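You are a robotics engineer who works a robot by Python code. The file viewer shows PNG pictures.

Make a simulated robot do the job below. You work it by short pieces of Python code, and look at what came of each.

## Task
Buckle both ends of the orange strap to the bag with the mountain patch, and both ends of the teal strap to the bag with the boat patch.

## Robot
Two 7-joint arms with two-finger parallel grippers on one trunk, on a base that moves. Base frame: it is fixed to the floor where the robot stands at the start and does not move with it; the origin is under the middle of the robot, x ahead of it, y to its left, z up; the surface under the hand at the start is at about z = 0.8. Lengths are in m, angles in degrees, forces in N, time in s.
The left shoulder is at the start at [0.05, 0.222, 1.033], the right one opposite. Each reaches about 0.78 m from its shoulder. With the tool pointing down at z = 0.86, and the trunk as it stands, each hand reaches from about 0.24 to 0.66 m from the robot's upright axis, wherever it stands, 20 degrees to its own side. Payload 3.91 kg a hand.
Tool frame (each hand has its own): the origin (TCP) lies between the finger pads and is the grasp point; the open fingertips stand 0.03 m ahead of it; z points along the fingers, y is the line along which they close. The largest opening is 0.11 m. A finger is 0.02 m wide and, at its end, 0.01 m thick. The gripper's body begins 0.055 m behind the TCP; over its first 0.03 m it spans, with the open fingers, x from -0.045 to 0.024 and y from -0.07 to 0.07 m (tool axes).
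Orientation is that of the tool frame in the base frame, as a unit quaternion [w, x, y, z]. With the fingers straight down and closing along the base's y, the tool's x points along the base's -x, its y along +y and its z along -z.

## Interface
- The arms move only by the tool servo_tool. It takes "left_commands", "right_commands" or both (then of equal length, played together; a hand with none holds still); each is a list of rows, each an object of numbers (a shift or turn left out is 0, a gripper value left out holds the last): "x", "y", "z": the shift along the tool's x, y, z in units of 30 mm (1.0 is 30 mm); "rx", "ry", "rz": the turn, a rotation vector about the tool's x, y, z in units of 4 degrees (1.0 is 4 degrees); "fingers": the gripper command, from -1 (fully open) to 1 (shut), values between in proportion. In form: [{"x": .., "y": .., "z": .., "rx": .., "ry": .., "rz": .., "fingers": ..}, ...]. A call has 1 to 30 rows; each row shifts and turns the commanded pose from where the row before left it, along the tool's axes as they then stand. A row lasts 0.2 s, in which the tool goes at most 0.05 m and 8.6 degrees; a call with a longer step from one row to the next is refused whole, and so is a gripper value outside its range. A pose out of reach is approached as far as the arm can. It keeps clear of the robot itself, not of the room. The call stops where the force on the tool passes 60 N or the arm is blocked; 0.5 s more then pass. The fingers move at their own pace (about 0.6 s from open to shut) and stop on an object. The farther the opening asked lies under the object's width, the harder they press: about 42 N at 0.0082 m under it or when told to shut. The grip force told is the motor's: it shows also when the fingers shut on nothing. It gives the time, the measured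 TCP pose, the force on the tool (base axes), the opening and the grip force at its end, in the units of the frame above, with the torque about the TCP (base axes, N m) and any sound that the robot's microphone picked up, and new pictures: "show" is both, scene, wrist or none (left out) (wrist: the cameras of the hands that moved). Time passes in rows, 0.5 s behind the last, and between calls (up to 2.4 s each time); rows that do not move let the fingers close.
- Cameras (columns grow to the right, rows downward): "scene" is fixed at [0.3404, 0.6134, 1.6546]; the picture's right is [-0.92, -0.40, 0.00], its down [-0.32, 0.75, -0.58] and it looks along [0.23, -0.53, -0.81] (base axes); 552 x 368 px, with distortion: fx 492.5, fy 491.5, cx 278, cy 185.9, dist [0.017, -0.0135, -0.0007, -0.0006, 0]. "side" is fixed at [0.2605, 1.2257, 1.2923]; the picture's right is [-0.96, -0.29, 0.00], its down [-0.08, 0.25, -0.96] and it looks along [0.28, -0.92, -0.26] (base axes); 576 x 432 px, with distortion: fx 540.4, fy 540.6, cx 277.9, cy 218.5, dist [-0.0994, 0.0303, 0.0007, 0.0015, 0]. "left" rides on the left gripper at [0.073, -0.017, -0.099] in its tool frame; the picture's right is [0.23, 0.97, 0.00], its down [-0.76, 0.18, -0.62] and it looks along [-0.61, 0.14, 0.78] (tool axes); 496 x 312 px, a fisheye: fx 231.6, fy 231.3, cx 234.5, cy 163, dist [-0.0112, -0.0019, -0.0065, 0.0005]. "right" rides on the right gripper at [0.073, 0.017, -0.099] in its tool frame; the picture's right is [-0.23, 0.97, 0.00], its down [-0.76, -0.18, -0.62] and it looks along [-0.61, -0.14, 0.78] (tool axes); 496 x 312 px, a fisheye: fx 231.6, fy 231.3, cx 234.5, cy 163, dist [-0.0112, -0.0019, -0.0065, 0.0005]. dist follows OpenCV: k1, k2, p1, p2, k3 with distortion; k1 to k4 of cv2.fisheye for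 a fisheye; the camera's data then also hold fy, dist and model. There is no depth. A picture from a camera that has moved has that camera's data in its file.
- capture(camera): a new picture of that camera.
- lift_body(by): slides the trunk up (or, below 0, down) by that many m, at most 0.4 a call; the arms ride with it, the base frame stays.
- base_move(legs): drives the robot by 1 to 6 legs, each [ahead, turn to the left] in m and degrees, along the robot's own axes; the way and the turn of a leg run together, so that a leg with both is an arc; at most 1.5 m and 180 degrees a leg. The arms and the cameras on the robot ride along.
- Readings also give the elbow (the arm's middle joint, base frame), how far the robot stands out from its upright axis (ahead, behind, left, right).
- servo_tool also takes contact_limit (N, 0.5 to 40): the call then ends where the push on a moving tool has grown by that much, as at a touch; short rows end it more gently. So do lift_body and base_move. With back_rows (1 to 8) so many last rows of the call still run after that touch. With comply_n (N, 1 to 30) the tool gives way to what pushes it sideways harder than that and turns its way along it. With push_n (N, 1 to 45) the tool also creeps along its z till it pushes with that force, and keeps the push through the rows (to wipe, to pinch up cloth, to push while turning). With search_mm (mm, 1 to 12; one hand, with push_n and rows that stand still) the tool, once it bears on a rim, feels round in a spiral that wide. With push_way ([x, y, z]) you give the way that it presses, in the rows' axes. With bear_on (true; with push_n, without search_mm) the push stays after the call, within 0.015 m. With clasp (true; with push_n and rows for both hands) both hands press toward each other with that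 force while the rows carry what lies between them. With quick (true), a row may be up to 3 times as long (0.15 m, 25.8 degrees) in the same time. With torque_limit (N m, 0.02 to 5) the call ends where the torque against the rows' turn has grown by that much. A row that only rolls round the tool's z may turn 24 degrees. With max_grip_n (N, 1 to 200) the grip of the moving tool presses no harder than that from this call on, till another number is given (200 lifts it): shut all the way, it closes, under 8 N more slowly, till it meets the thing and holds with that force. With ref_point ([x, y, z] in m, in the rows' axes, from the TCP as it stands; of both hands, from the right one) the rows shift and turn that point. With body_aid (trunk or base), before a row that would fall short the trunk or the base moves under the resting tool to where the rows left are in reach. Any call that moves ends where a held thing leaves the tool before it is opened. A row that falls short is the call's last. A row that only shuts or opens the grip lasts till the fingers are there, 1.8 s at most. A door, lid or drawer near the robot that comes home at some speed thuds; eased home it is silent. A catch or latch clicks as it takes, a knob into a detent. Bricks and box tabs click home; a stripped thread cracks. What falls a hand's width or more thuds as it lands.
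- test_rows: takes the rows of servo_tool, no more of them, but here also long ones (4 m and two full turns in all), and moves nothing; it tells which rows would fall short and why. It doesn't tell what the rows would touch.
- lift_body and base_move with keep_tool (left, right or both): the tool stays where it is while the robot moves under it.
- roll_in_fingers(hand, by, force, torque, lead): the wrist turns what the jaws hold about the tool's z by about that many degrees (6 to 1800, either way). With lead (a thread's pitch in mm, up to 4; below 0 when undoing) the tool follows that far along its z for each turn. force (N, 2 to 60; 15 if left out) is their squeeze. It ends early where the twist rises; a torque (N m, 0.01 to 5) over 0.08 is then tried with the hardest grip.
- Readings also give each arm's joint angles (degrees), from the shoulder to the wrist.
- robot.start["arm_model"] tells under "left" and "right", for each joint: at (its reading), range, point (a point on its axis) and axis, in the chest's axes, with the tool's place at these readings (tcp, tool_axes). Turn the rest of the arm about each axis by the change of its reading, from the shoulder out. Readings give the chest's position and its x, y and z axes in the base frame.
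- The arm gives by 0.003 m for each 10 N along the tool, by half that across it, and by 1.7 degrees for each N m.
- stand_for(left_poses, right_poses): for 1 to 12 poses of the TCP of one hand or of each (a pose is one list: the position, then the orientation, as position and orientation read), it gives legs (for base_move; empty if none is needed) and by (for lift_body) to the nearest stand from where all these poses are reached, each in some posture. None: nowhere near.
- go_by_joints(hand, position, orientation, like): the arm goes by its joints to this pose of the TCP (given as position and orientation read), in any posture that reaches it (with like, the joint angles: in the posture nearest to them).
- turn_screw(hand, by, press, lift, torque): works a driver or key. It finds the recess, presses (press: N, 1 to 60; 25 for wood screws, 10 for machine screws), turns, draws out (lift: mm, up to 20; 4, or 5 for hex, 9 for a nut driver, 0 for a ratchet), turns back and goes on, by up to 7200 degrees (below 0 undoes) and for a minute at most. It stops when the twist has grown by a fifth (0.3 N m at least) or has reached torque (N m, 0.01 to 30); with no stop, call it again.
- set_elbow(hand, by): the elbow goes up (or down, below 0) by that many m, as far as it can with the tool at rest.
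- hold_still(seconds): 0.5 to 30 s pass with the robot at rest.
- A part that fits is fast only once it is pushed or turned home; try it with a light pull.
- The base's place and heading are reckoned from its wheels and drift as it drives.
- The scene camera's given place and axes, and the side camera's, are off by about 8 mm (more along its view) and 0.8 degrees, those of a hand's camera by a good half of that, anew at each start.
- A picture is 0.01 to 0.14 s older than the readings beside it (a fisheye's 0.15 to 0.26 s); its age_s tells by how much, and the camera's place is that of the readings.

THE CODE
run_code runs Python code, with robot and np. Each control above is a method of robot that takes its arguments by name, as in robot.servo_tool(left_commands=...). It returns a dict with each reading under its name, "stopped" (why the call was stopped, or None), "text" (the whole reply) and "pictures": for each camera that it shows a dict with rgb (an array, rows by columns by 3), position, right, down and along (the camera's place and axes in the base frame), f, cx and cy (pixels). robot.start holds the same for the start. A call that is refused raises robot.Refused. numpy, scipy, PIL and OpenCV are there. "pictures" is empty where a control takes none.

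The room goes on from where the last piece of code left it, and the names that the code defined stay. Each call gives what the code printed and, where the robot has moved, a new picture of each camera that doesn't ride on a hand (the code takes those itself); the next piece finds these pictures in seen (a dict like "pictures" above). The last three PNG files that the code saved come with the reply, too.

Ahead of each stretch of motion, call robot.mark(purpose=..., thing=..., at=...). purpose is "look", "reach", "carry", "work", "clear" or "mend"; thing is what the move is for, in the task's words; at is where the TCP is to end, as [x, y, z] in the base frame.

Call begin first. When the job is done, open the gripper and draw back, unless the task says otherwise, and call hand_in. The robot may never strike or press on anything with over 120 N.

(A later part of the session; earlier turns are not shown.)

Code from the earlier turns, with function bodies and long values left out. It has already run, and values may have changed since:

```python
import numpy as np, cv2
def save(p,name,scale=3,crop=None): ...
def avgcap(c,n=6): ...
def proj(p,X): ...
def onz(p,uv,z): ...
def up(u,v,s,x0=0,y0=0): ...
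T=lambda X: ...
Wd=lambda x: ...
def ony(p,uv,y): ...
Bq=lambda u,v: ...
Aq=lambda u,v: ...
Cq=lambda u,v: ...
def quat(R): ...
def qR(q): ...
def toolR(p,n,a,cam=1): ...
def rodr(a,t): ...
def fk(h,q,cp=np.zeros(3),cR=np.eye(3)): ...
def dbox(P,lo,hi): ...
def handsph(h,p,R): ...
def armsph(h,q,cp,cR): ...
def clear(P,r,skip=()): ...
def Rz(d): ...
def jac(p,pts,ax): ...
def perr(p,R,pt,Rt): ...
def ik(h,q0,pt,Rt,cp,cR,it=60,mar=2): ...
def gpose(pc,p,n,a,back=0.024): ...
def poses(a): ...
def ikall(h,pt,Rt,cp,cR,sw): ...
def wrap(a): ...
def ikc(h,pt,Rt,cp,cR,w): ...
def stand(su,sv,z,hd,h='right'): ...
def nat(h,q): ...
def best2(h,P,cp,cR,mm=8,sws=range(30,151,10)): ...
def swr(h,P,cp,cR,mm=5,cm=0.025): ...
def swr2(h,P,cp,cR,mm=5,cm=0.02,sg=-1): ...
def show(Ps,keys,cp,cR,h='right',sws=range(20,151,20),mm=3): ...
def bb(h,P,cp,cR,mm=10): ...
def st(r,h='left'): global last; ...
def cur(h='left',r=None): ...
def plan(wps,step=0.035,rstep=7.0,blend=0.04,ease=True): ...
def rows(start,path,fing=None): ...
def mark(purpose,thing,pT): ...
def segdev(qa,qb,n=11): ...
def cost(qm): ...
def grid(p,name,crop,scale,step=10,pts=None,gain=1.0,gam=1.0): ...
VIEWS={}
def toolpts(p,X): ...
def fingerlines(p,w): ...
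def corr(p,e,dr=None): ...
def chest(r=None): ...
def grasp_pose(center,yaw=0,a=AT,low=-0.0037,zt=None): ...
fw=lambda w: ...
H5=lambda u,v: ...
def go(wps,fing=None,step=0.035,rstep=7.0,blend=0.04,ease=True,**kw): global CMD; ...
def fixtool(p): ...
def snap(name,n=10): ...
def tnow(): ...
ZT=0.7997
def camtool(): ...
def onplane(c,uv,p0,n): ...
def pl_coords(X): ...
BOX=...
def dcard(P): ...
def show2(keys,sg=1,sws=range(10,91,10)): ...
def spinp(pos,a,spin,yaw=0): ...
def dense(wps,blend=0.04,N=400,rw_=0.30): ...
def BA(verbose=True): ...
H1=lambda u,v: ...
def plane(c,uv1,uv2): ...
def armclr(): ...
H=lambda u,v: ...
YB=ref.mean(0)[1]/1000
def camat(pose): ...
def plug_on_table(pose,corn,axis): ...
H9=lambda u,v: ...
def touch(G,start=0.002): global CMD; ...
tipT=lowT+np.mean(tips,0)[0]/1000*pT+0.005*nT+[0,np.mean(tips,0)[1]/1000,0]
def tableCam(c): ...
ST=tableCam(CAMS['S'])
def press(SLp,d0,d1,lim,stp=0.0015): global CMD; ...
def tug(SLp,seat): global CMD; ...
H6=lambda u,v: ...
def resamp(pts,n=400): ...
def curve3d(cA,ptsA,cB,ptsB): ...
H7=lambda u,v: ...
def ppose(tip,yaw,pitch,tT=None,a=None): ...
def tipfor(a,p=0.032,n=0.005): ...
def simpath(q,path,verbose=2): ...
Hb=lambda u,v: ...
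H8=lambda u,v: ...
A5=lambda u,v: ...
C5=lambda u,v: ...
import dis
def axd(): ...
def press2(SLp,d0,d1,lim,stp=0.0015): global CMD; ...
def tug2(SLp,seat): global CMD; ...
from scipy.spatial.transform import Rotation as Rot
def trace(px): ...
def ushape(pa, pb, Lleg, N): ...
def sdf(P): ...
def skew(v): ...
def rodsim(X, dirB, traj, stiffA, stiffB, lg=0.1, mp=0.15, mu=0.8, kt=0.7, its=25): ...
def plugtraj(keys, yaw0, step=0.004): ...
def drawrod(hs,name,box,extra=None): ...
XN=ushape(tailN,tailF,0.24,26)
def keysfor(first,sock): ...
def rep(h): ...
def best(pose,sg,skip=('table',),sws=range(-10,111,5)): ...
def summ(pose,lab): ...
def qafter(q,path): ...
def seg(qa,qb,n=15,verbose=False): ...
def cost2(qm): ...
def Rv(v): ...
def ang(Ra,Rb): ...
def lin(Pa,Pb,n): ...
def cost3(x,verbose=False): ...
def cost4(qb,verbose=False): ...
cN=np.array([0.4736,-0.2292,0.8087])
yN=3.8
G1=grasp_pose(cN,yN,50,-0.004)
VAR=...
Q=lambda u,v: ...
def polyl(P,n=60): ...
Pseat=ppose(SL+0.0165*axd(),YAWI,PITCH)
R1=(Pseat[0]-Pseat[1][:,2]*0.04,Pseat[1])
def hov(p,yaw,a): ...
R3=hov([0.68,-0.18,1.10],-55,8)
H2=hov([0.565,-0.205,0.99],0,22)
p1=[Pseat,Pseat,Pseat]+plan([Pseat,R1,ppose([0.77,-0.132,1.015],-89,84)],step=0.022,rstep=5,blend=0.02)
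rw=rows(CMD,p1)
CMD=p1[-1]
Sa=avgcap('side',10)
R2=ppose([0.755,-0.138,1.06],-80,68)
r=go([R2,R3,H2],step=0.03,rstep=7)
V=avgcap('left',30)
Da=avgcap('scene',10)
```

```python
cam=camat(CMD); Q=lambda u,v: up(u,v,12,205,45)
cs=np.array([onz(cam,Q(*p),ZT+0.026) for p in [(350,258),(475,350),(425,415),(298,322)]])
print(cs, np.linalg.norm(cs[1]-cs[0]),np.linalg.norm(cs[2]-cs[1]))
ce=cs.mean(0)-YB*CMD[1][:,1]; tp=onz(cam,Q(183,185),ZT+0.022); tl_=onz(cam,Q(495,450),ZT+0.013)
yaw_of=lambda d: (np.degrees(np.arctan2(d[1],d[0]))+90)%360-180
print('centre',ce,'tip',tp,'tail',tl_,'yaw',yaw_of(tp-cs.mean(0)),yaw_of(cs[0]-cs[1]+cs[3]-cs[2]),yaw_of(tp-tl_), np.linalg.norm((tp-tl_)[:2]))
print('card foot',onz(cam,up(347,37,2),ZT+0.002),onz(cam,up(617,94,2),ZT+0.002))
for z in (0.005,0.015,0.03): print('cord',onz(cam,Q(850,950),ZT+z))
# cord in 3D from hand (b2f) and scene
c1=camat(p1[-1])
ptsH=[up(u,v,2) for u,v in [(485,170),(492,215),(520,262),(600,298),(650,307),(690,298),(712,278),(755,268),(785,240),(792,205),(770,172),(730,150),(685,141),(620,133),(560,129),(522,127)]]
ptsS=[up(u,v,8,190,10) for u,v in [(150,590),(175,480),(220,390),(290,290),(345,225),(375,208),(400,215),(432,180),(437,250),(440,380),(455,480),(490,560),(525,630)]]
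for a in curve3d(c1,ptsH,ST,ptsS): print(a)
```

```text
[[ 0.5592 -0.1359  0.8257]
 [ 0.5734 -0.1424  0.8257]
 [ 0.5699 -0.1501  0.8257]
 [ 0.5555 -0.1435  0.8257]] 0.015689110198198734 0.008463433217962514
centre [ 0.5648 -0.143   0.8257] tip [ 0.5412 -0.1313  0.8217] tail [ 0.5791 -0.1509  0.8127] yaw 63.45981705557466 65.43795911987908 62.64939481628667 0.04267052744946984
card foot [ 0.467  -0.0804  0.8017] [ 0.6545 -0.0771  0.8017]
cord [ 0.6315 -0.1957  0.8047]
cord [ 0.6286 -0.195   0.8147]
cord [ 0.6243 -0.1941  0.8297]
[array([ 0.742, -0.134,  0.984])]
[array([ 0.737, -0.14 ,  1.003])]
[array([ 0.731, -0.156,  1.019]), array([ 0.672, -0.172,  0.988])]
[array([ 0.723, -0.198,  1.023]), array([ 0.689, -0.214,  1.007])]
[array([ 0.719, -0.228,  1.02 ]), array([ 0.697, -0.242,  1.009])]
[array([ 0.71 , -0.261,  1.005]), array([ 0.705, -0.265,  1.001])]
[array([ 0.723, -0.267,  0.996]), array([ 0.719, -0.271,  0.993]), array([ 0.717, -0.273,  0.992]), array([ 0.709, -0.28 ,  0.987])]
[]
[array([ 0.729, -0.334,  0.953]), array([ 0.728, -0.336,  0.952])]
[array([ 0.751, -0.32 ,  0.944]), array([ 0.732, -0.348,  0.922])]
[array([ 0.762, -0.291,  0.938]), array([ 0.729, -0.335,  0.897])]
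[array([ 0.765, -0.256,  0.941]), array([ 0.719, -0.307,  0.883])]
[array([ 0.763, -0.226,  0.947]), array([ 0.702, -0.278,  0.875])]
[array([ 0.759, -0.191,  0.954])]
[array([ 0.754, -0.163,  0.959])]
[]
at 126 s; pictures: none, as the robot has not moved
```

```python
def rodpin(X,traj,pins,lg=0.145,kt=0.7,its=40,mu=0.3):
    N=len(X)-1; d=np.diff(X,axis=0); l=np.linalg.norm(d,axis=1); t=d/l[:,None]; EI=lg**3; h=l.mean()
    K=np.array([EI/h*(np.eye(3)+(kt-1)*np.outer(a,a)) for a in t]); K[0]*=2
    R=np.tile(np.eye(3),(N,1,1)); W=np.full(N,h); rad=0.0025; kc=W.mean()/1e-4; kp=2000.
    def pts(p0,R):
        dv=np.einsum('nij,nj->ni',R,d); return p0+np.cumsum(dv,0),dv
    Pp,_=pts(X[0],R); fn=W.copy(); hist=[]; tri_=np.tril(np.ones((N,N)))
    for (p0,R0),pin in zip(traj,pins):
        Dp,npv=sdf(Pp)
        def E(R):
            P,dv=pts(p0,R); Rp=np.concatenate([R0[None],R[:-1]]); r=Rot.from_matrix(np.einsum('nji,njk->nik',Rp,R)).as_rotvec()
            D,n=sdf(P); pen=np.maximum(rad-D,0); s=P-Pp; s=s-npv*(s*npv).sum(1)[:,None]; sn=np.sqrt((s*s).sum(1)+1e-8)
            return .5*np.einsum('ni,nij,nj',r,K,r)+W@P[:,2]+.5*kc*pen@pen+mu*fn@sn+.25*(W*((P-Pp)**2).sum(1)).sum()+.5*kp*((P[-1]-pin)**2).sum(),(P,dv,r,Rp,n,pen,s,sn)
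        e,aux=E(R)
        for it in range(its):
            P,dv,r,Rp,n,pen,s,sn=aux
            J=np.einsum('ij,jab->iajb',tri_,-skew(dv)).reshape(N,3,-1)
            gP=np.outer(W,[0,0,1])-kc*pen[:,None]*n+(mu*fn/sn)[:,None]*s+0.5*W[:,None]*(P-Pp); gP[-1]+=kp*(P[-1]-pin)
            Hp=kc*(pen>0)[:,None,None]*np.einsum('ni,nj->nij',n,n)+(mu*fn/sn)[:,None,None]*(np.eye(3)-np.einsum('ni,nj->nij',npv,npv))+0.5*W[:,None,None]*np.eye(3); Hp[-1]+=kp*np.eye(3)
            Jf=J.reshape(N*3,-1); g=Jf.T@gP.ravel(); Hh=Jf.T@(Hp@J).reshape(N*3,-1)
            Sr=skew(r); Ji=(np.eye(3)-.5*Sr+Sr@Sr/12)@Rp.transpose(0,2,1)
            tq=np.einsum('nji,njk,nk->ni',Ji,K,r); Kw=Ji.transpose(0,2,1)@K@Ji
            g=g+(tq-np.vstack([tq[1:],np.zeros(3)])).ravel()
            for j in range(N):
                a=slice(3*j,3*j+3); Hh[a,a]+=Kw[j]
                if j>0: b=slice(3*j-3,3*j); Hh[b,b]+=Kw[j]; Hh[a,b]-=Kw[j]; Hh[b,a]-=Kw[j]
            dx=-np.linalg.solve(Hh+1e-3*np.eye(len(g)),g); al=min(1,0.3/np.abs(dx).max()); ok=False
            for ls in range(10):
                Rn=Rot.from_rotvec((al*dx).reshape(-1,3)).as_matrix()@R; en,an=E(Rn)
                if en<e: ok=True;break
                al*=.35
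            if not ok: break
            de=e-en; R,e,aux=Rn,en,an
            if de<1e-11: break
        Pp=aux[0]; fn=0.5*fn+0.5*kc*aux[5]; hist.append((np.vstack([p0,Pp]),kp*(Pp[-1]-pin)))
    return hist
v=VAR['a'][:-1]+[([0.7465,-0.132,0.94],-90,85.5)]
tj=plugtraj(v,yN); tail=np.array([0.579,-0.151,0.811])
pins=[XN[-1]+(tail-XN[-1])*min(1,max(0,(i/len(tj)-0.2)/0.6)) for i in range(len(tj))]
def extend(keys,step=0.004):
    out=[];idx=[]
    for a,b in zip(keys[:-1],keys[1:]):
        n=max(3,int(np.linalg.norm(np.subtract(b,a))/step)); out+=[np.array(a)+(np.subtract(b,a))*s for s in np.linspace(0,1,n+1)[1:]]+[np.array(b,float)]*3; idx.append(len(out)-1)
    return out,idx
keys=[tail,tail,[0.571,-0.167,0.805],[0.55,-0.155,0.805],[0.53,-0.155,0.805],[0.55,-0.18,0.805],[0.55,-0.17,0.84],[0.60,-0.17,0.92],[0.68,-0.15,1.02],[0.72,-0.07,1.05],[0.748,0.015,1.02],[0.748,0.015,0.985]]
ex,idx=extend(keys)
for lg in (0.13,0.15):
    h=rodpin(XN,tj+[tj[-1]]*len(ex),pins+ex,lg=lg)
    for k,i in zip(keys[1:],idx): print(lg,k,np.round(h[len(tj)+i][1],3))
res=[(h[len(tj)+i][0],None,np.array([0,0,-1e-3]),None) for i in [idx[0]]+idx[5:]]
drawrod(res,'p1.png',(0.4,0.9,-0.5,0.15))
```

```text
0.13 [ 0.579 -0.151  0.811] [ 0.017  0.019 -0.075]
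0.13 [0.571, -0.167, 0.805] [ 0.021  0.019 -0.07 ]
0.13 [0.55, -0.155, 0.805] [ 0.031  0.014 -0.07 ]
0.13 [0.53, -0.155, 0.805] [ 0.042  0.011 -0.067]
0.13 [0.55, -0.18, 0.805] [ 0.028  0.019 -0.071]
0.13 [0.55, -0.17, 0.84] [ 0.024  0.018 -0.08 ]
0.13 [0.6, -0.17, 0.92] [-0.017 -0.011 -0.116]
0.13 [0.68, -0.15, 1.02] [-0.074  0.064 -0.081]
0.13 [0.72, -0.07, 1.05] [ 0.    -0.033 -0.145]
0.13 [0.748, 0.015, 1.02] [-0.05  -0.088 -0.16 ]
0.13 [0.748, 0.015, 0.985] [-0.043 -0.085 -0.139]
0.15 [ 0.579 -0.151  0.811] [ 0.056  0.011 -0.037]
0.15 [0.571, -0.167, 0.805] [ 0.06   0.018 -0.033]
0.15 [0.55, -0.155, 0.805] [ 0.069  0.018 -0.033]
0.15 [0.53, -0.155, 0.805] [ 0.085  0.008 -0.023]
0.15 [0.55, -0.18, 0.805] [ 0.071  0.022 -0.028]
0.15 [0.55, -0.17, 0.84] [ 0.062  0.02  -0.049]
0.15 [0.6, -0.17, 0.92] [ 0.015  0.032 -0.089]
0.15 [0.68, -0.15, 1.02] [-0.099  0.068 -0.101]
0.15 [0.72, -0.07, 1.05] [ 0.008 -0.029 -0.129]
0.15 [0.748, 0.015, 1.02] [-0.071 -0.115 -0.132]
0.15 [0.748, 0.015, 0.985] [-0.069 -0.114 -0.11 ]
at 126 s; pictures: p1.png
```

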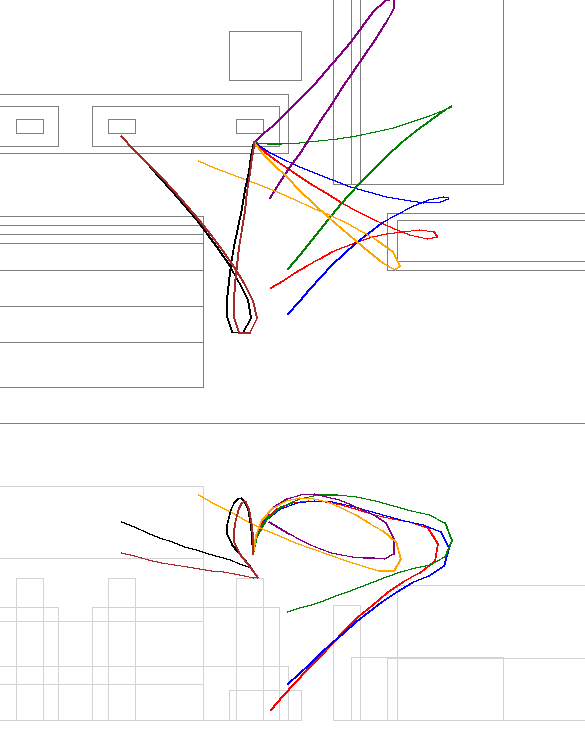

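```python
cp,cR=chest(); qnow=np.array(last['left_joint angles'])
CORD=polyl([[0.742,-0.134,0.984],[0.731,-0.156,1.019],[0.719,-0.228,1.02],[0.717,-0.273,0.992],[0.729,-0.334,0.953],[0.732,-0.348,0.922],[0.729,-0.335,0.897],[0.702,-0.278,0.875],[0.627,-0.195,0.82],[0.579,-0.151,0.813]])
Cc=np.array([0.5648,-0.143,ZT+0.009]); yC=64
Lv=np.array([np.cos(np.radians(yC)),np.sin(np.radians(yC)),0])
def gp(c,yaw,a,dz=0): 
    G=grasp_pose(np.array([c[0],c[1],ZT+0.009]),yaw,a,-0.004); return (G[0]+[0,0,dz],G[1])
print(gp(Cc,58,20)[0], gp(Cc,58,15)[0])
for a in (15,22,28):
    print('a',a)
    P0=gp(Cc-0.008*Lv,58,a,0.028); P1=gp(Cc-0.008*Lv,58,a,0.015); P2=gp(Cc-0.025*Lv,58,a,0.015); P3=gp(Cc-0.018*Lv,55,a,0)
    P4=gp([0.565,-0.15],-22,a,0.001); P5=gp([0.565,-0.15],-22,50,0)
    Pm=gp(Cc-0.03*Lv,45,a,0.08)
    q=qnow; prev=CMD
    for nm,P in [('Pm',Pm),('P0',P0),('P1',P1),('P2',P2),('P3',P3),('P4',P4),('P5',P5)]:
        pth=lin(prev,P,6); cm=(9,'')
        for p,R in pth:
            q,e=ik('left',q,p,R,cp,cR); c=clear(*armsph('left',q,cp,cR),skip=('table',)); cm=min(cm,c)
        print(' ',nm,np.round(P[0],3),np.round(q),'min %.3f %s'%cm); prev=P
```

```text
[ 0.5689 -0.1456  0.8323] [ 0.5666 -0.1441  0.8323]
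a 15
  Pm [ 0.553 -0.171  0.912] [  97.   66. -128.  138.   84.  -70.   78.] min 0.045 card
  P0 [ 0.563 -0.151  0.86 ] [  90.   70. -132.  134.   75.  -61.   85.] min 0.003 card
  P1 [ 0.563 -0.151  0.847] [  88.   68. -133.  132.   73.  -59.   86.] min -0.000 card
  P2 [ 0.556 -0.167  0.847] [  87.   64. -131.  131.   74.  -59.   89.] min 0.001 card
  P3 [ 0.559 -0.16   0.832] [  85.   63. -133.  129.   72.  -57.   86.] min 0.007 card
  P4 [ 0.564 -0.152  0.833] [  90.   48. -143.  134.   59.  -67.   35.] min -0.007 card
  P5 [ 0.557 -0.169  0.828] [  82.   20. -137.  109.   92.  -88.   32.] min 0.008 card
a 22
  Pm [ 0.556 -0.174  0.912] [  97.   63. -127.  133.   93.  -71.   72.] min 0.054 bag3
  P0 [ 0.566 -0.153  0.86 ] [  90.   68. -131.  128.   86.  -62.   76.] min 0.017 card
  P1 [ 0.566 -0.153  0.847] [  88.   67. -132.  127.   85.  -60.   76.] min 0.016 card
  P2 [ 0.559 -0.169  0.847] [  87.   63. -130.  126.   86.  -59.   79.] min 0.018 card
  P3 [ 0.562 -0.163  0.832] [  85.   62. -131.  124.   85.  -58.   76.] min 0.022 card
  P4 [ 0.563 -0.156  0.833] [  89.   42. -140.  130.   67.  -72.   35.] min 0.011 card
  P5 [ 0.557 -0.169  0.828] [  81.   21. -136.  109.   92.  -89.   32.] min 0.025 card
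a 28
  Pm [ 0.558 -0.177  0.912] [  96.   61. -126.  128.  101.  -73.   67.] min 0.042 bag3
  P0 [ 0.569 -0.155  0.86 ] [  89.   66. -130.  123.   96.  -63.   69.] min 0.031 card
  P1 [ 0.569 -0.155  0.847] [  87.   65. -131.  122.   95.  -61.   69.] min 0.031 card
  P2 [ 0.562 -0.17   0.847] [  87.   61. -130.  121.   96.  -60.   71.] min 0.032 card
  P3 [ 0.564 -0.164  0.832] [  85.   60. -130.  119.   95.  -60.   68.] min 0.035 card
  P4 [ 0.562 -0.159  0.833] [  87.   37. -138.  126.   73.  -76.   35.] min 0.008 bag3
  P5 [ 0.557 -0.169  0.828] [  81.   21. -136.  109.   91.  -89.   32.] min 0.026 stand3
at 126 s; pictures: none, as the robot has not moved
```

```python
BOX['B2']=([0.735,-0.149,0.92],[0.752,-0.117,1.0]); BOX['B1']=([0.738,-0.003,0.92],[0.756,0.027,0.957])
def gpa(c,yaw,a,dz=0):
    # fingertip's leading corner at the plug's front face, lowest corner on the table
    R=grasp_pose(np.array([0,0,0.8]),yaw,a,-0.004)[1]; D=np.array([-np.sin(np.radians(yaw)),np.cos(np.radians(yaw)),0]); ar=np.radians(a)
    p=np.array([c[0],c[1],ZT])+D*(0.0089-0.03*np.sin(ar)-0.01*np.cos(ar))+np.array([0,0,0.03*np.cos(ar)+0.01*np.sin(ar)+0.001+dz])
    return (p,R)
def tipTa(a):
    G=gpa([0,0],0,a,-0.0008); return G[1].T@(np.array([0,0.0283,ZT+0.0052])-G[0])
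print(tipTa(50),tipT, gpa(cN,yN,50)[0],G1[0])
def cordclr(q):
    P_,r_=armsph('left',q,cp,cR); d=np.linalg.norm(P_[:,None]-CORD[None],axis=2)-r_[:,None]; i,j=np.unravel_index(d.argmin(),d.shape); return d.min(),np.round(CORD[j],2)
for c in [Cc-0.018*Lv]:
  for a in (30,34,38,42):
    for yw in (56,64):
        P=gpa(c,yw,a); q=qnow
        for p,R in lin(CMD,P,10): q,e=ik('left',q,p,R,cp,cR)
        print(a,yw,np.round(q),'%.3f %s'%clear(*armsph('left',q,cp,cR),skip=('table',)),cordclr(q))
for a in (30,34,38,42,50):
    for z in (0.975,0.938):
        P=ppose([0.746,0.012,z],-90,85.5,tT=tipTa(a),a=a)
        b=best(P,-1,skip=(),sws=range(20,101,10))
        print(a,z,[(x[0],int(x[1][5]),int(x[1][6]),int(x[2]),round(x[3][0],3)) for x in b])
```

```text
[0.0146 0.     0.0515] [ 0.0148 -0.0004  0.0517] [ 0.475  -0.2497  0.8276] [ 0.475  -0.2497  0.8276]
30 56 [  84.   60. -129.  116.   98.  -61.   66.] 0.027 toolbox (np.float64(0.015026336923402911), array([ 0.73, -0.18,  1.02]))
30 64 [  84.   63. -129.  117.   99.  -58.   70.] 0.025 toolbox (np.float64(0.011937695931179604), array([ 0.73, -0.17,  1.02]))
34 56 [  83.   59. -128.  113.  104.  -63.   61.] 0.016 toolbox (np.float64(0.004276798801981542), array([ 0.73, -0.19,  1.02]))
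34 64 [  83.   62. -129.  113.  105.  -60.   65.] 0.014 toolbox (np.float64(0.0009360610988194337), array([ 0.73, -0.17,  1.02]))
38 56 [  82.   57. -128.  109.  109.  -65.   57.] 0.005 toolbox (np.float64(-0.005327471490656169), array([ 0.72, -0.2 ,  1.02]))
38 64 [  82.   61. -128.  110.  111.  -62.   60.] 0.004 toolbox (np.float64(-0.00954408948952333), array([ 0.73, -0.18,  1.02]))
42 56 [  80.   56. -127.  105.  114.  -67.   53.] -0.005 toolbox (np.float64(-0.013347347225368435), array([ 0.72, -0.2 ,  1.02]))
42 64 [  80.   59. -127.  106.  116.  -64.   56.] -0.006 toolbox (np.float64(-0.018082529794422562), array([ 0.73, -0.18,  1.02]))
30 0.975 [(30, -102, -166, 5, np.float64(0.035)), (40, -105, -160, 9, np.float64(0.035)), (50, -109, -155, 5, np.float64(0.035))]
30 0.938 [(30, -99, -166, 5, np.float64(0.019)), (40, -102, -161, 10, np.float64(0.019)), (50, -106, -156, 8, np.float64(0.019)), (60, -110, -151, 4, np.float64(0.019))]
34 0.975 [(30, -98, -165, 6, np.float64(0.035)), (40, -101, -160, 11, np.float64(0.035)), (50, -105, -154, 9, np.float64(0.035)), (60, -109, -149, 5, np.float64(0.035))]
34 0.938 [(30, -95, -165, 6, np.float64(0.016)), (40, -98, -160, 11, np.float64(0.016)), (50, -102, -155, 12, np.float64(0.017)), (60, -106, -151, 8, np.float64(0.017)), (70, -111, -146, 3, np.float64(0.016))]
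38 0.975 [(30, -94, -165, 3, np.float64(0.035)), (30, -94, -165, 6, np.float64(0.035)), (40, -97, -159, 12, np.float64(0.035)), (50, -101, -153, 13, np.float64(0.035)), (60, -106, -148, 8, np.float64(0.035)), (70, -111, -144, 3, np.float64(0.035))]
38 0.938 [(30, -90, -165, 6, np.float64(0.014)), (40, -94, -159, 12, np.float64(0.014)), (50, -98, -154, 16, np.float64(0.014)), (60, -103, -150, 11, np.float64(0.014)), (70, -108, -145, 6, np.float64(0.014))]
42 0.975 [(30, -89, -164, 3, np.float64(0.035)), (30, -89, -164, 7, np.float64(0.035)), (40, -93, -158, 13, np.float64(0.035)), (50, -97, -153, 17, np.float64(0.035)), (60, -102, -148, 12, np.float64(0.035)), (70, -107, -143, 7, np.float64(0.035))]
42 0.938 [(30, -86, -164, 7, np.float64(0.013)), (40, -89, -158, 13, np.float64(0.013)), (50, -94, -153, 18, np.float64(0.013)), (60, -99, -148, 15, np.float64(0.013)), (70, -104, -144, 10, np.float64(0.013)), (80, -110, -141, 4, np.float64(0.013))]
50 0.975 [(30, -80, -163, 8, np.float64(0.036)), (40, -84, -156, 15, np.float64(0.036)), (50, -89, -151, 20, np.float64(0.036)), (60, -95, -146, 19, np.float64(0.036)), (70, -100, -141, 14, np.float64(0.036)), (80, -107, -138, 7, np.float64(0.036))]
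50 0.938 [(30, -76, -162, 9, np.float64(0.009)), (40, -81, -156, 15, np.float64(0.009)), (50, -86, -151, 20, np.float64(0.009)), (60, -91, -146, 23, np.float64(0.009)), (70, -97, -142, 17, np.float64(0.009)), (80, -104, -139, 10, np.float64(0.009)), (90, -111, -136, 3, np.float64(0.009))]
at 126 s; pictures: none, as the robot has not moved
```

```python
AA=33; tA=tipTa(AA)
pp=lambda tip,yaw,pitch: ppose(tip,yaw,pitch,tT=tA,a=AA)
Cf=Cc-0.018*Lv
Gf=gpa(Cf,60,AA); tipF=Gf[0]+Gf[1]@tA; print(tipF, pp(tipF,60,0)[0],Gf[0])
BOX['orange']=([0.70,0.04,0.92],[0.78,0.27,1.0])
KW=[(tipF+[0,0,0.02],60,0),([0.55,-0.15,0.87],45,10),([0.615,-0.165,0.95],0,27),([0.68,-0.14,1.01],-45,48),([0.735,-0.055,1.015],-80,74),([0.746,0.012,0.975],-90,85.5),([0.746,0.012,0.935],-90,85.5)]
q=qnow
for p,R in lin(CMD,Gf,10): q,e=ik('left',q,p,R,cp,cR)
path=plan([Gf]+[pp(*k) for k in KW],step=0.03,rstep=7.5); print(len(path))
out=simpath(q,path,2)
pt=lin(CMD,Gf,3)+plan([Gf]+[pp(*k) for k in KW],step=0.04,rstep=10); print(len(pt))
t_=robot.test_rows(left_commands=rows(CMD,pt)); print(t_['text'][:1200])
```

```text
[ 0.5324 -0.145   0.8057] [ 0.5706 -0.1671  0.8313] [ 0.5706 -0.1671  0.8313]
27
0 [ 0.571 -0.167  0.846] [  85.   62. -128.  116.  103.  -63.   65.] err 0.0000 hand 0.032 toolbox arm 0.030 B2 cord 0.010 elb [ 0.741 -0.006  1.182]
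2 [ 0.577 -0.175  0.893] [  94.   64. -127.  125.   97.  -70.   65.] err 0.0000 hand 0.043 bag3 arm 0.055 card cord 0.034 elb [0.741 0.001 1.206]
4 [ 0.586 -0.181  0.924] [ 100.   65. -126.  131.   93.  -75.   58.] err 0.0000 hand 0.048 bag3 arm 0.068 card cord 0.062 elb [0.74  0.008 1.22 ]
6 [ 0.598 -0.186  0.952] [ 105.   67. -124.  134.   92.  -80.   47.] err 0.0000 hand 0.057 card arm 0.081 card cord 0.058 elb [0.737 0.02  1.23 ]
8 [ 0.609 -0.19   0.979] [ 110.   70. -122.  138.   90.  -83.   35.] err 0.0000 hand 0.045 card arm 0.094 card cord 0.058 elb [0.732 0.037 1.236]
10 [ 0.623 -0.186  1.003] [ 114.   78. -120.  140.   91.  -85.   17.] err 0.0000 hand 0.037 card arm 0.101 card cord 0.063 elb [0.72  0.074 1.23 ]
12 [ 0.64  -0.173  1.022] [ 118.   89. -117.  140.   94.  -87.   -6.] err 0.0000 hand 0.052 card arm 0.093 card cord 0.068 elb [0.697 0.12  1.21 ]
14 [ 0.657 -0.16   1.042] [ 121.   97. -114.  137.   99.  -90.  -29.] err 0.0000 hand 0.052 card arm 0.074 card cord 0.079 elb [0.675 0.15  1.19 ]
16 [ 0.676 -0.142  1.058] [ 124.  103. -112.  131.  105.  -94.  -52.] err 0.0000 hand 0.061 card arm 0.053 card cord 0.089 elb [0.657 0.167 1.174]
18 [ 0.7   -0.112  1.062] [ 124.  106. -112.  120.  113. -101.  -74.] err 0.0000 hand 0.087 card arm 0.040 card cord 0.094 elb [0.647 0.176 1.164]
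20 [ 0.725 -0.081  1.063] [ 124.  105. -114.  107.  118. -109.  -94.] err 0.0000 hand 0.106 B2 arm 0.043 card cord 0.107 elb [0.65  0.174 1.166]
22 [ 0.749 -0.042  1.055] [ 104.  101. -103.   93.  124. -114. -117.] err 0.0000 hand 0.096 orange arm 0.072 card cord 0.124 elb [0.66  0.167 1.194]
24 [0.765 0.001 1.021] [  56.   97.  -74.   81.  128. -114. -140.] err 0.0000 hand 0.058 orange arm 0.063 wall cord 0.132 elb [0.675 0.15  1.222]
26 [0.768 0.012 0.981] [  53.   94.  -78.   75.  126. -112. -148.] err 0.0000 hand 0.032 orange arm 0.055 wall cord 0.123 elb [0.685 0.138 1.21 ]
23
every row is in reach
at 126 s; pictures: scene, side
```

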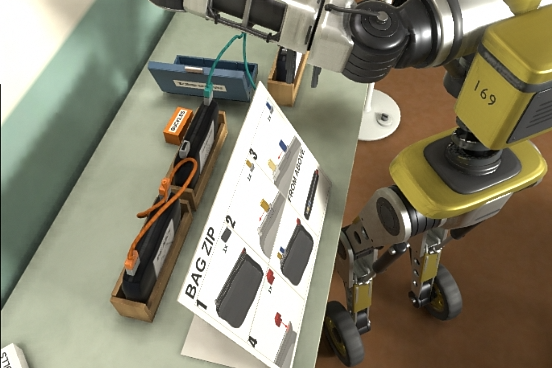

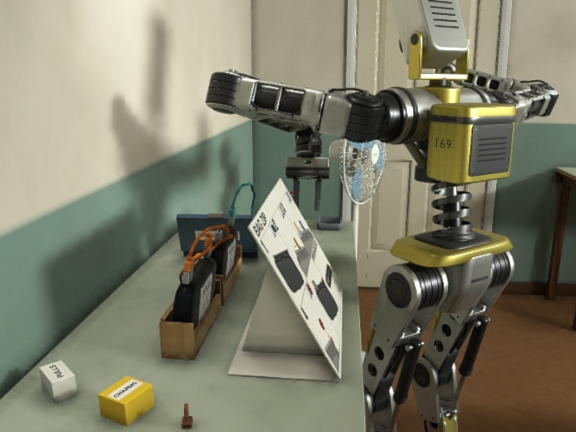

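```python
P0=gp(Cc-0.008*Lv,61,28,0.029); Pm=gp(Cc-0.028*Lv+np.array([-0.005,0,0]),42,26,0.085)
path=plan([CMD,Pm,P0],step=0.022,rstep=6); out=simpath(qnow,path,3)
mark('reach','second end of the teal strap',P0[0])
r=go([Pm,P0],fing=fw(0.038),step=0.022,rstep=6)
armclr()
snap('t3pre'); grid(VIEWS['t3pre'],'a.png',(170,50,320,180),7,step=10)
save(VIEWS['t3pre'],'b.png',scale=2)
```

```text
0 [ 0.564 -0.203  0.985] [ 106.   51. -119.  133.  102.  -87.   43.] err 0.0000 hand 0.075 bag3 arm 0.116 card cord 0.098 elb [ 0.739 -0.062  1.254]
3 [ 0.559 -0.191  0.956] [ 102.   55. -122.  132.  101.  -82.   54.] err 0.0000 hand 0.058 bag3 arm 0.101 card cord 0.089 elb [ 0.742 -0.045  1.237]
6 [ 0.555 -0.179  0.927] [  98.   59. -125.  131.   99.  -76.   64.] err 0.0000 hand 0.052 bag3 arm 0.073 card cord 0.085 elb [ 0.743 -0.022  1.22 ]
9 [ 0.562 -0.163  0.885] [  93.   65. -129.  127.   96.  -67.   70.] err 0.0000 hand 0.054 bag3 arm 0.041 card cord 0.035 elb [0.74  0.008 1.201]
11 [ 0.569 -0.155  0.861] [  89.   68. -130.  124.   96.  -62.   71.] err 0.0000 hand 0.053 toolbox arm 0.029 card cord 0.017 elb [0.737 0.022 1.192]
t 128.6 stopped None
 pos(T) [ 0.5698 -0.1542  0.8627] F(T) [-0.2  0.  -0.3] tq [-0.04 -0.02 -0.02] w 0.038 g 0.1
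 q [85.0, 69.9, -124.5, 124.0, 94.8, -65.3, 71.0] elbow(T) [0.7324 0.0323 1.1842] chest(T) [ 0.2382 -0.1351  1.204 ] base [0.2555, -0.0909, -42.8]
  > left joints allow a turn about the tool's z of: [240.0, -100.0]
  > stops so far: 1
 err mm/deg [-0.4 -0.5 -1.8  0.2  0.1  0.1]
 clearance arm (np.float64(0.025524088431810074), 'card') hand (np.float64(0.05296824497934585), 'toolbox')
left std 4.263983619534802
t3pre tool(T) [ 0.5691 -0.1546  0.8616] vs cmd [ 0.3 -0.1 -0.7  0.1  0.  -0.1]
at 129 s; pictures: scene, side, a.png, b.png
```

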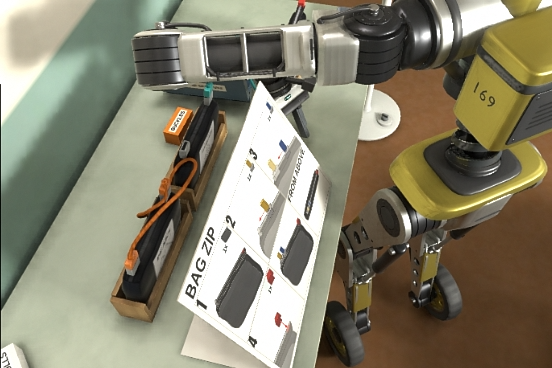

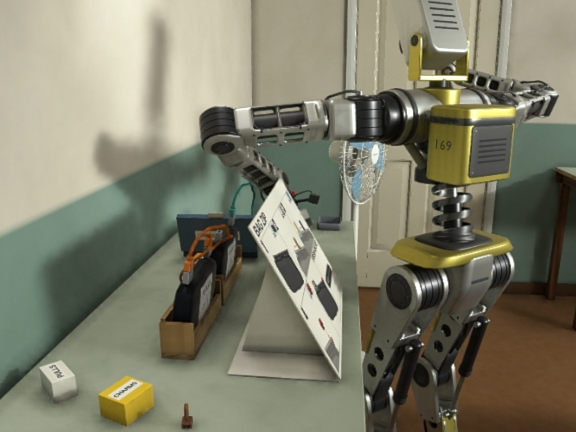

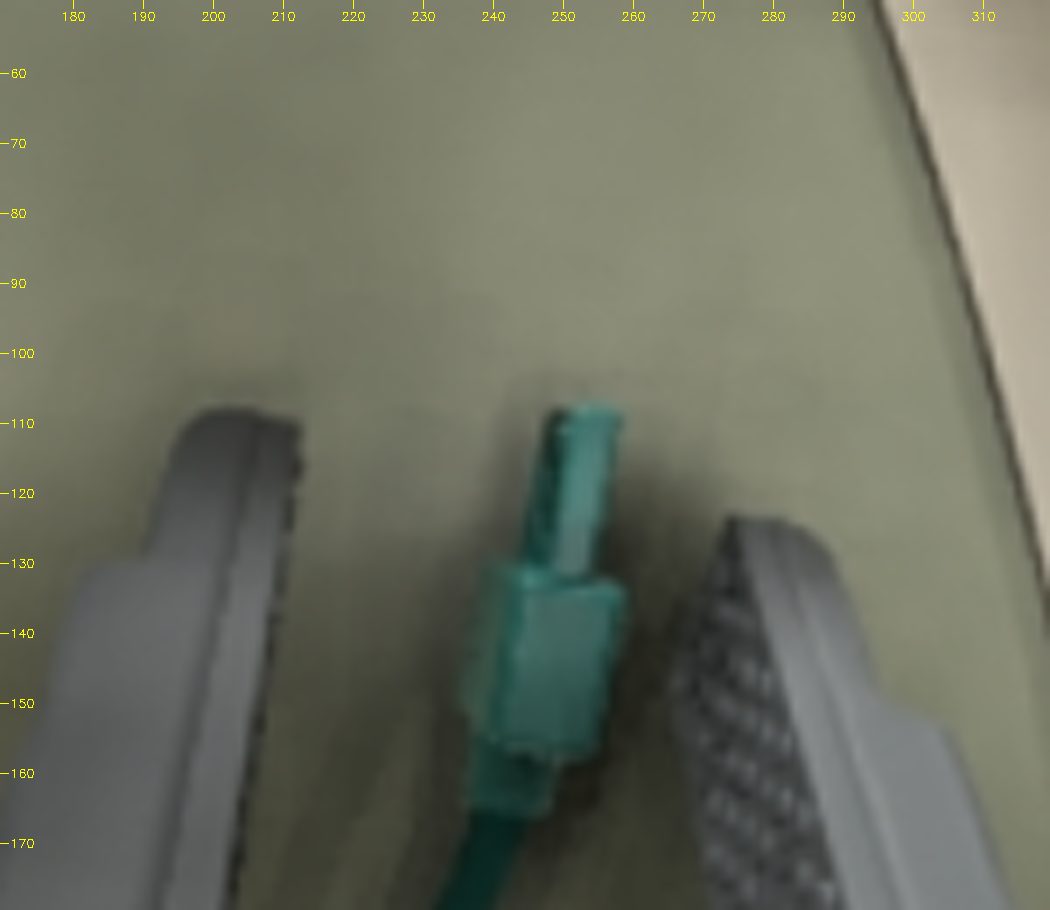

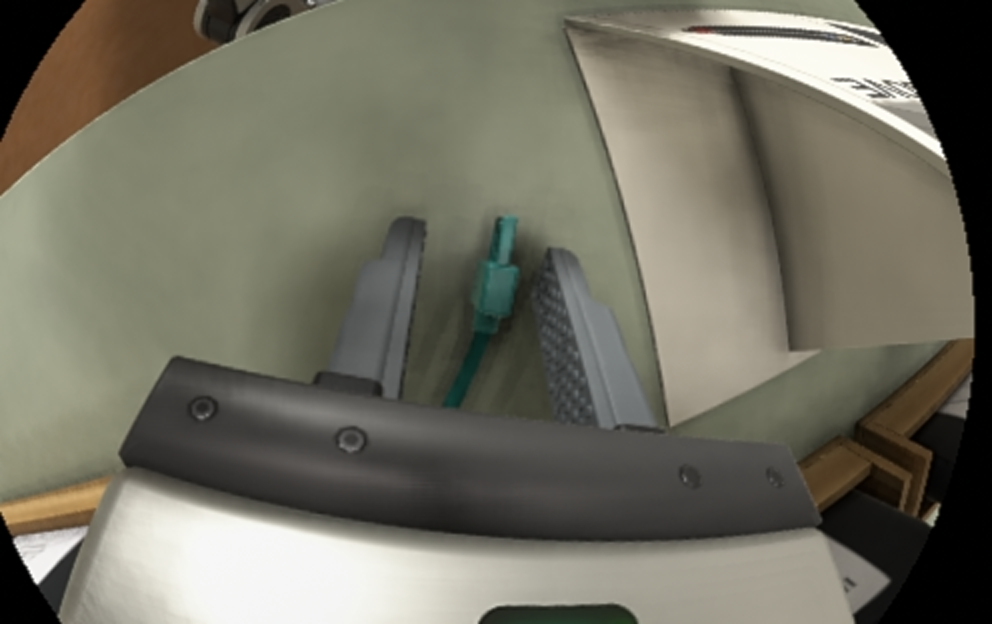

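```python
cp,cR=chest(); qnow=np.array(last['left_joint angles'])
cam=camat(CMD); Q=lambda u,v: up(u,v,7,170,50)
cs=np.array([onz(cam,Q(*p),ZT+0.026) for p in [(522,567),(628,585),(598,760),(492,742)]]); print(cs.mean(0)-YB*CMD[1][:,1],np.linalg.norm(cs[1]-cs[0]),np.linalg.norm(cs[2]-cs[1]),yaw_of(cs[0]-cs[3]+cs[1]-cs[2]))
def cardrep(q):
    P_,r_=armsph('left',q,cp,cR); d=dcard(P_)-r_; i=np.argsort(d)[:2]
    return [(int(k),np.round(P_[k],3).tolist(),round(float(r_[k]),3),round(float(d[k]),3)) for k in i]
print(cardrep(qnow))
P1=gp(Cc-0.008*Lv,61,28,0.014); P2=gp(Cc-0.026*Lv,61,28,0.014); Gf=gpa(Cc-0.018*Lv,61,32)
q=qnow; prev=CMD
for P in (P1,P2,Gf):
    for p,R in lin(prev,P,4): q,e=ik('left',q,p,R,cp,cR)
    prev=P; print(np.round(q),cardrep(q),np.round(fk('left',q,cp,cR)[2][3],3))
for w in (55,60,65,70,75,80):
    for q,m in ikc('left',*Gf,cp,cR,w):
        if q[5]<0: print(w,np.round(q),round(m),cardrep(q)[0],np.round(fk('left',q,cp,cR)[2][3],3),cordclr(q)[0].round(3))
Sa=avgcap('side',10); grid(Sa,'a.png',(190,90,360,250),6,step=20)
```

```text
Traceback (most recent call last):
  File "code123", line 2, in <module>
    cam=camat(CMD); Q=lambda u,v: up(u,v,7,170,50)
  File "code44", line 6, in camat
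    q=dict(camtool()); p_,R_=pose; M=R_@camR(q); q['position']=p_+R_@q['position']; q['right'],q['down'],q['along']=M.T; return q   # table frame
           ~~~~~~~^^
  File "code35", line 3, in camtool
    R=CRt@Rot.from_rotvec(E['L'][3:]).as_matrix(); q=dict(P0['left']); q['position']=CT+CRt@E['L'][:3]; q['right'],q['down'],q['along']=R.T; return q
                                                          ~~^^^^^^^^
TypeError: tuple indices must be integers or slices, not str
at 129 s; pictures: none, as the robot has not moved
```

```python
P0=robot.start['pictures']
import types,builtins
names=set()
def walk(co):
    for ins in dis.get_instructions(co):
        if ins.opname=='LOAD_GLOBAL': names.add(ins.argval)
    for c in co.co_consts:
        if hasattr(c,'co_code'): walk(c)
for n in ['st','cur','go','plan','rows','ppose','grasp_pose','toolR','touch','mark','snap','avgcap','grid','up','onz','proj','tri','camat','camtool','plug_on_table','fw','fk','ik','ikc','armsph','handsph','clear','dcard','dbox','fixtool','ray','T','Wd','camR','jac','ikall','save','simpath']:
    walk(globals()[n].__code__)
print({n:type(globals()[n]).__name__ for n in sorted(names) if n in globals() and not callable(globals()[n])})
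print(proj(camat(ppose([0.752,0.128,0.969],-90,90)),np.array([0.752,0.128,0.969])),'expected 244.537 95.736')
cam=camat(CMD); Q=lambda u,v: up(u,v,7,170,50)
cs=np.array([onz(cam,Q(*p),ZT+0.026) for p in [(522,567),(628,585),(598,760),(492,742)]]); print(cs.mean(0)-YB*CMD[1][:,1],np.linalg.norm(cs[1]-cs[0]),np.linalg.norm(cs[2]-cs[1]),yaw_of(cs[0]-cs[3]+cs[1]-cs[2]))
def cardrep(q):
    P_,r_=armsph('left',q,cp,cR); d=dcard(P_)-r_; i=np.argsort(d)[:2]
    return [(int(k),np.round(P_[k],3).tolist(),round(float(r_[k]),3),round(float(d[k]),3)) for k in i]
print(cardrep(qnow))
Pa1=gp(Cc-0.008*Lv,61,28,0.014); Pa2=gp(Cc-0.026*Lv,61,28,0.014); Gf=gpa(Cc-0.018*Lv,61,32)
q=qnow; prev=CMD
for Pq in (Pa1,Pa2,Gf):
    for p,R in lin(prev,Pq,4): q,e=ik('left',q,p,R,cp,cR)
    prev=Pq; print(np.round(q),cardrep(q),np.round(fk('left',q,cp,cR)[2][3],3))
for w in (55,60,65,70,75,80):
    for q,m in ikc('left',*Gf,cp,cR,w):
        if q[5]<0: print(w,np.round(q),round(m),cardrep(q)[0],np.round(fk('left',q,cp,cR)[2][3],3),cordclr(q)[0].round(3))
Sa=avgcap('side',10); grid(Sa,'a.png',(190,90,360,250),6,step=20)
```

```text
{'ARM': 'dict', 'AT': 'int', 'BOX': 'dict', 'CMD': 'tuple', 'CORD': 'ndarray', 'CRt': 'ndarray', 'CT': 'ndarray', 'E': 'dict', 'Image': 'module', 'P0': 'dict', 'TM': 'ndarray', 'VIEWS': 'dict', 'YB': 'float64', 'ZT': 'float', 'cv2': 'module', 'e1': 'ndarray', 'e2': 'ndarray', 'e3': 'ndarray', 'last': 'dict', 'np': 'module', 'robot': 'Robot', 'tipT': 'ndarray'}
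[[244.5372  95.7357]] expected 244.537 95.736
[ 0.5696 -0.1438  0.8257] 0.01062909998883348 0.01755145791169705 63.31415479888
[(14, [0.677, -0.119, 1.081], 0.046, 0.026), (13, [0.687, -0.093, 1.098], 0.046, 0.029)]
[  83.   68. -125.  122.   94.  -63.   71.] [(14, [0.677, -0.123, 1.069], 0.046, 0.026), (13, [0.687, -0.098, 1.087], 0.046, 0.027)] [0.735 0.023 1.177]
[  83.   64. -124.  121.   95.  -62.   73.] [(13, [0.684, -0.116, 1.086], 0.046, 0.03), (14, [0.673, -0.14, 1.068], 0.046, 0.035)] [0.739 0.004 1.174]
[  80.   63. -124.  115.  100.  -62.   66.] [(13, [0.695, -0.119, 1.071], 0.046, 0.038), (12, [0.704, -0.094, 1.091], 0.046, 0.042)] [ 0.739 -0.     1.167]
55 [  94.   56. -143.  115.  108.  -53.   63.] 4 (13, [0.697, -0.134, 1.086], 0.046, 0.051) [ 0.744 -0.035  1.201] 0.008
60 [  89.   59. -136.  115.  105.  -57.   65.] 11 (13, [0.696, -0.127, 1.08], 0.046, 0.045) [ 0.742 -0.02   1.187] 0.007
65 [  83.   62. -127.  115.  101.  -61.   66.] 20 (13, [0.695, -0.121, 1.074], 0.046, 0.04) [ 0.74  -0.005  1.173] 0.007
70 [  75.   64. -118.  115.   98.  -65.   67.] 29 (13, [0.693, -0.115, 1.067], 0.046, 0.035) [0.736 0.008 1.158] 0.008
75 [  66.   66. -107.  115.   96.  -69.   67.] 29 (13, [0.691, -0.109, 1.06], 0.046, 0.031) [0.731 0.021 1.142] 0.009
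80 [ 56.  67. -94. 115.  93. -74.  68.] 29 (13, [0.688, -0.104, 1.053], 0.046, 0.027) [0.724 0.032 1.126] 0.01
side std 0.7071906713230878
at 129 s; pictures: a.png
```

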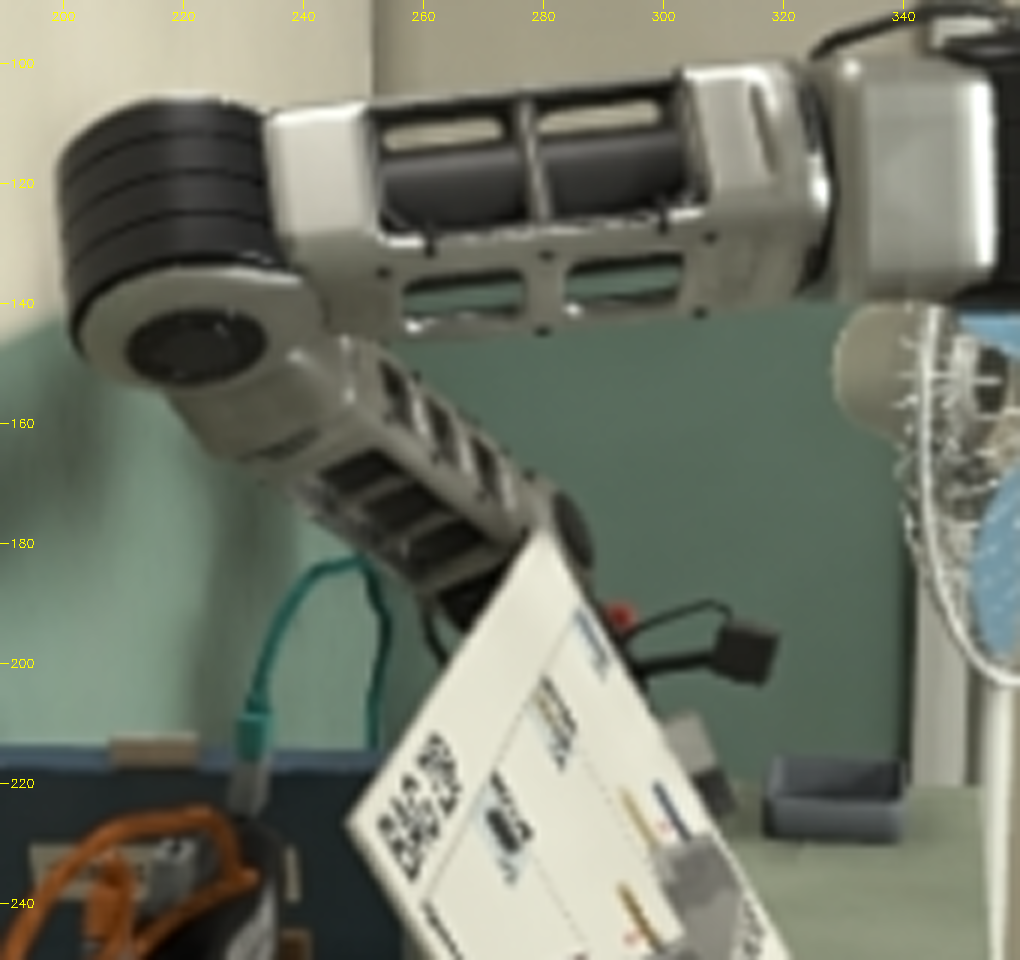

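```python
Cc=np.array([0.5692,-0.1437,ZT+0.009]); yC=63.5; Lv=np.array([np.cos(np.radians(yC)),np.sin(np.radians(yC)),0])
Pa1=gp(Cc-0.010*Lv,62,28,0.014); Pa2=gp(Cc-0.0255*Lv,62,29,0.014)
path=plan([CMD,Pa1,Pa2],step=0.004,rstep=2,blend=0.003); print(len(path))
mark('work','second end of the teal strap',Pa2[0])
r=robot.servo_tool(left_commands=rows(CMD,path),contact_limit=3); st(r)
if not r['stopped']: CMD=path[-1]
snap('t3tip'); grid(VIEWS['t3tip'],'a.png',(170,70,320,200),7,step=10)
```

```text
9
t 130.8 stopped None
 pos(T) [ 0.5673 -0.1715  0.8459] F(T) [ 0.6 -0.2  1.1] tq [0.   0.01 0.  ] w 0.0381 g 0.4
 q [82.0, 64.7, -123.3, 119.3, 97.1, -62.9, 71.2] elbow(T) [0.7364 0.0062 1.1752] chest(T) [ 0.2382 -0.1352  1.204 ] base [0.2555, -0.0909, -42.8]
  > left joints allow a turn about the tool's z of: [240.0, -100.0]
  > stops so far: 1
left std 3.7448294545094596
t3tip tool(T) [ 0.5654 -0.1728  0.8444] vs cmd [ 1.1  1.6  1.4 -0.1 -0.1 -0. ]
at 131 s; pictures: scene, side, a.png
```

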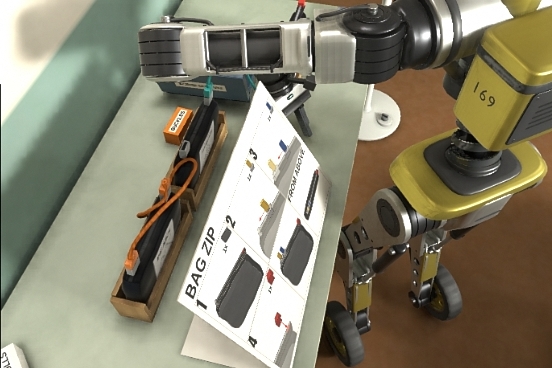

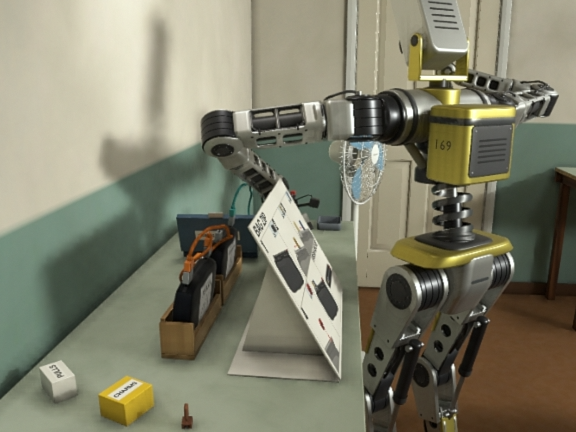

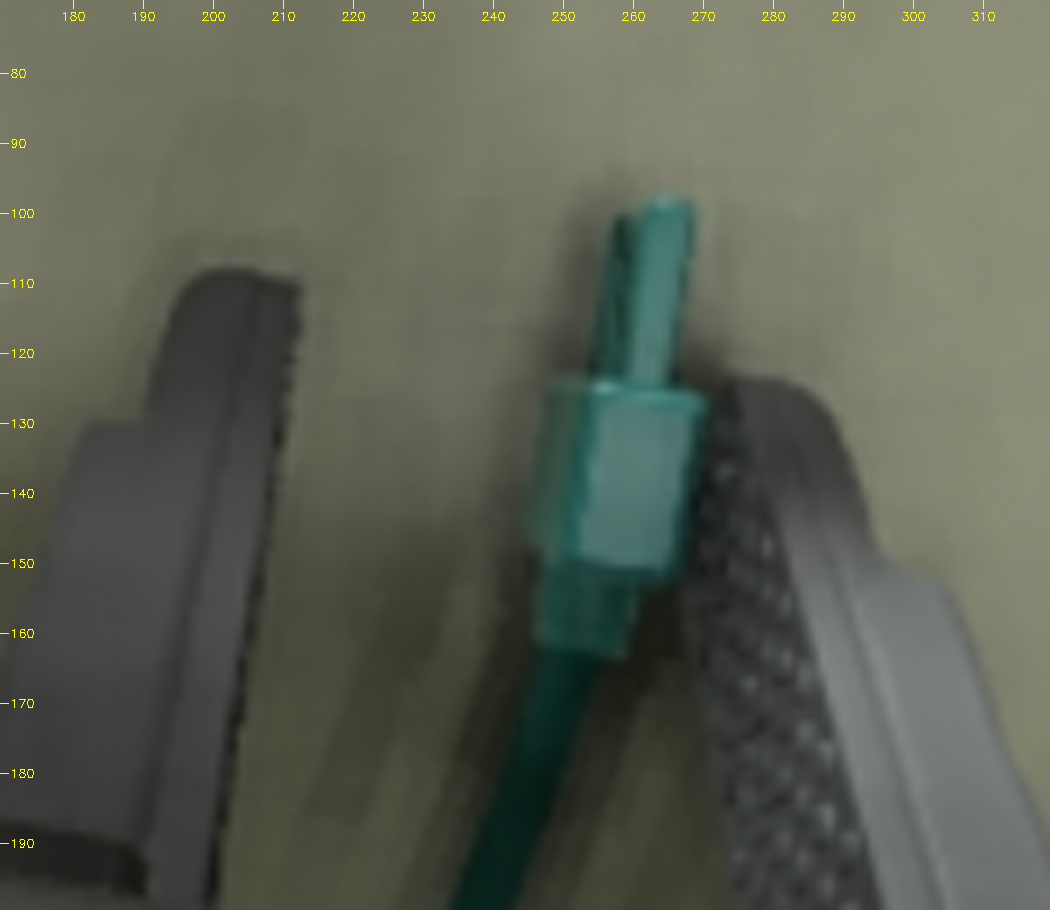

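```python
cam=camat(CMD); Q=lambda u,v: up(u,v,7,170,70)
cs=np.array([onz(cam,Q(*p),ZT+0.026) for p in [(590,385),(708,402),(678,578),(570,562)]]); ce=cs.mean(0)-YB*CMD[1][:,1]
print(ce,(ce-Cc)@Lv,np.linalg.norm(cs[1]-cs[0]),np.linalg.norm(cs[2]-cs[1]),yaw_of(cs[0]-cs[3]+cs[1]-cs[2]))
cb=np.array([onz(cam,Q(*p),ZT+0.0005) for p in [(548,380),(528,530)]]); print('bottom-left edge lateral',(cb-Cc)@Lv,'top-left',(cs[[0,3]]-Cc)@Lv)
print('hand centre lateral',(CMD[0]-Cc)@Lv, YB)
grid(avgcap('left',30),'a.png',(230,90,300,170),12,step=10,gam=0.7)
```

```text
[ 0.5623 -0.1544  0.8257] -0.01268583149887038 0.010833691777262684 0.016028577066406396 65.90312303264514
bottom-left edge lateral [-0.0182 -0.0175] top-left [-0.0187 -0.0176]
hand centre lateral -0.025756484135653603 -0.0002791410150953744
left std 3.6329897574892844
at 131 s; pictures: a.png
```

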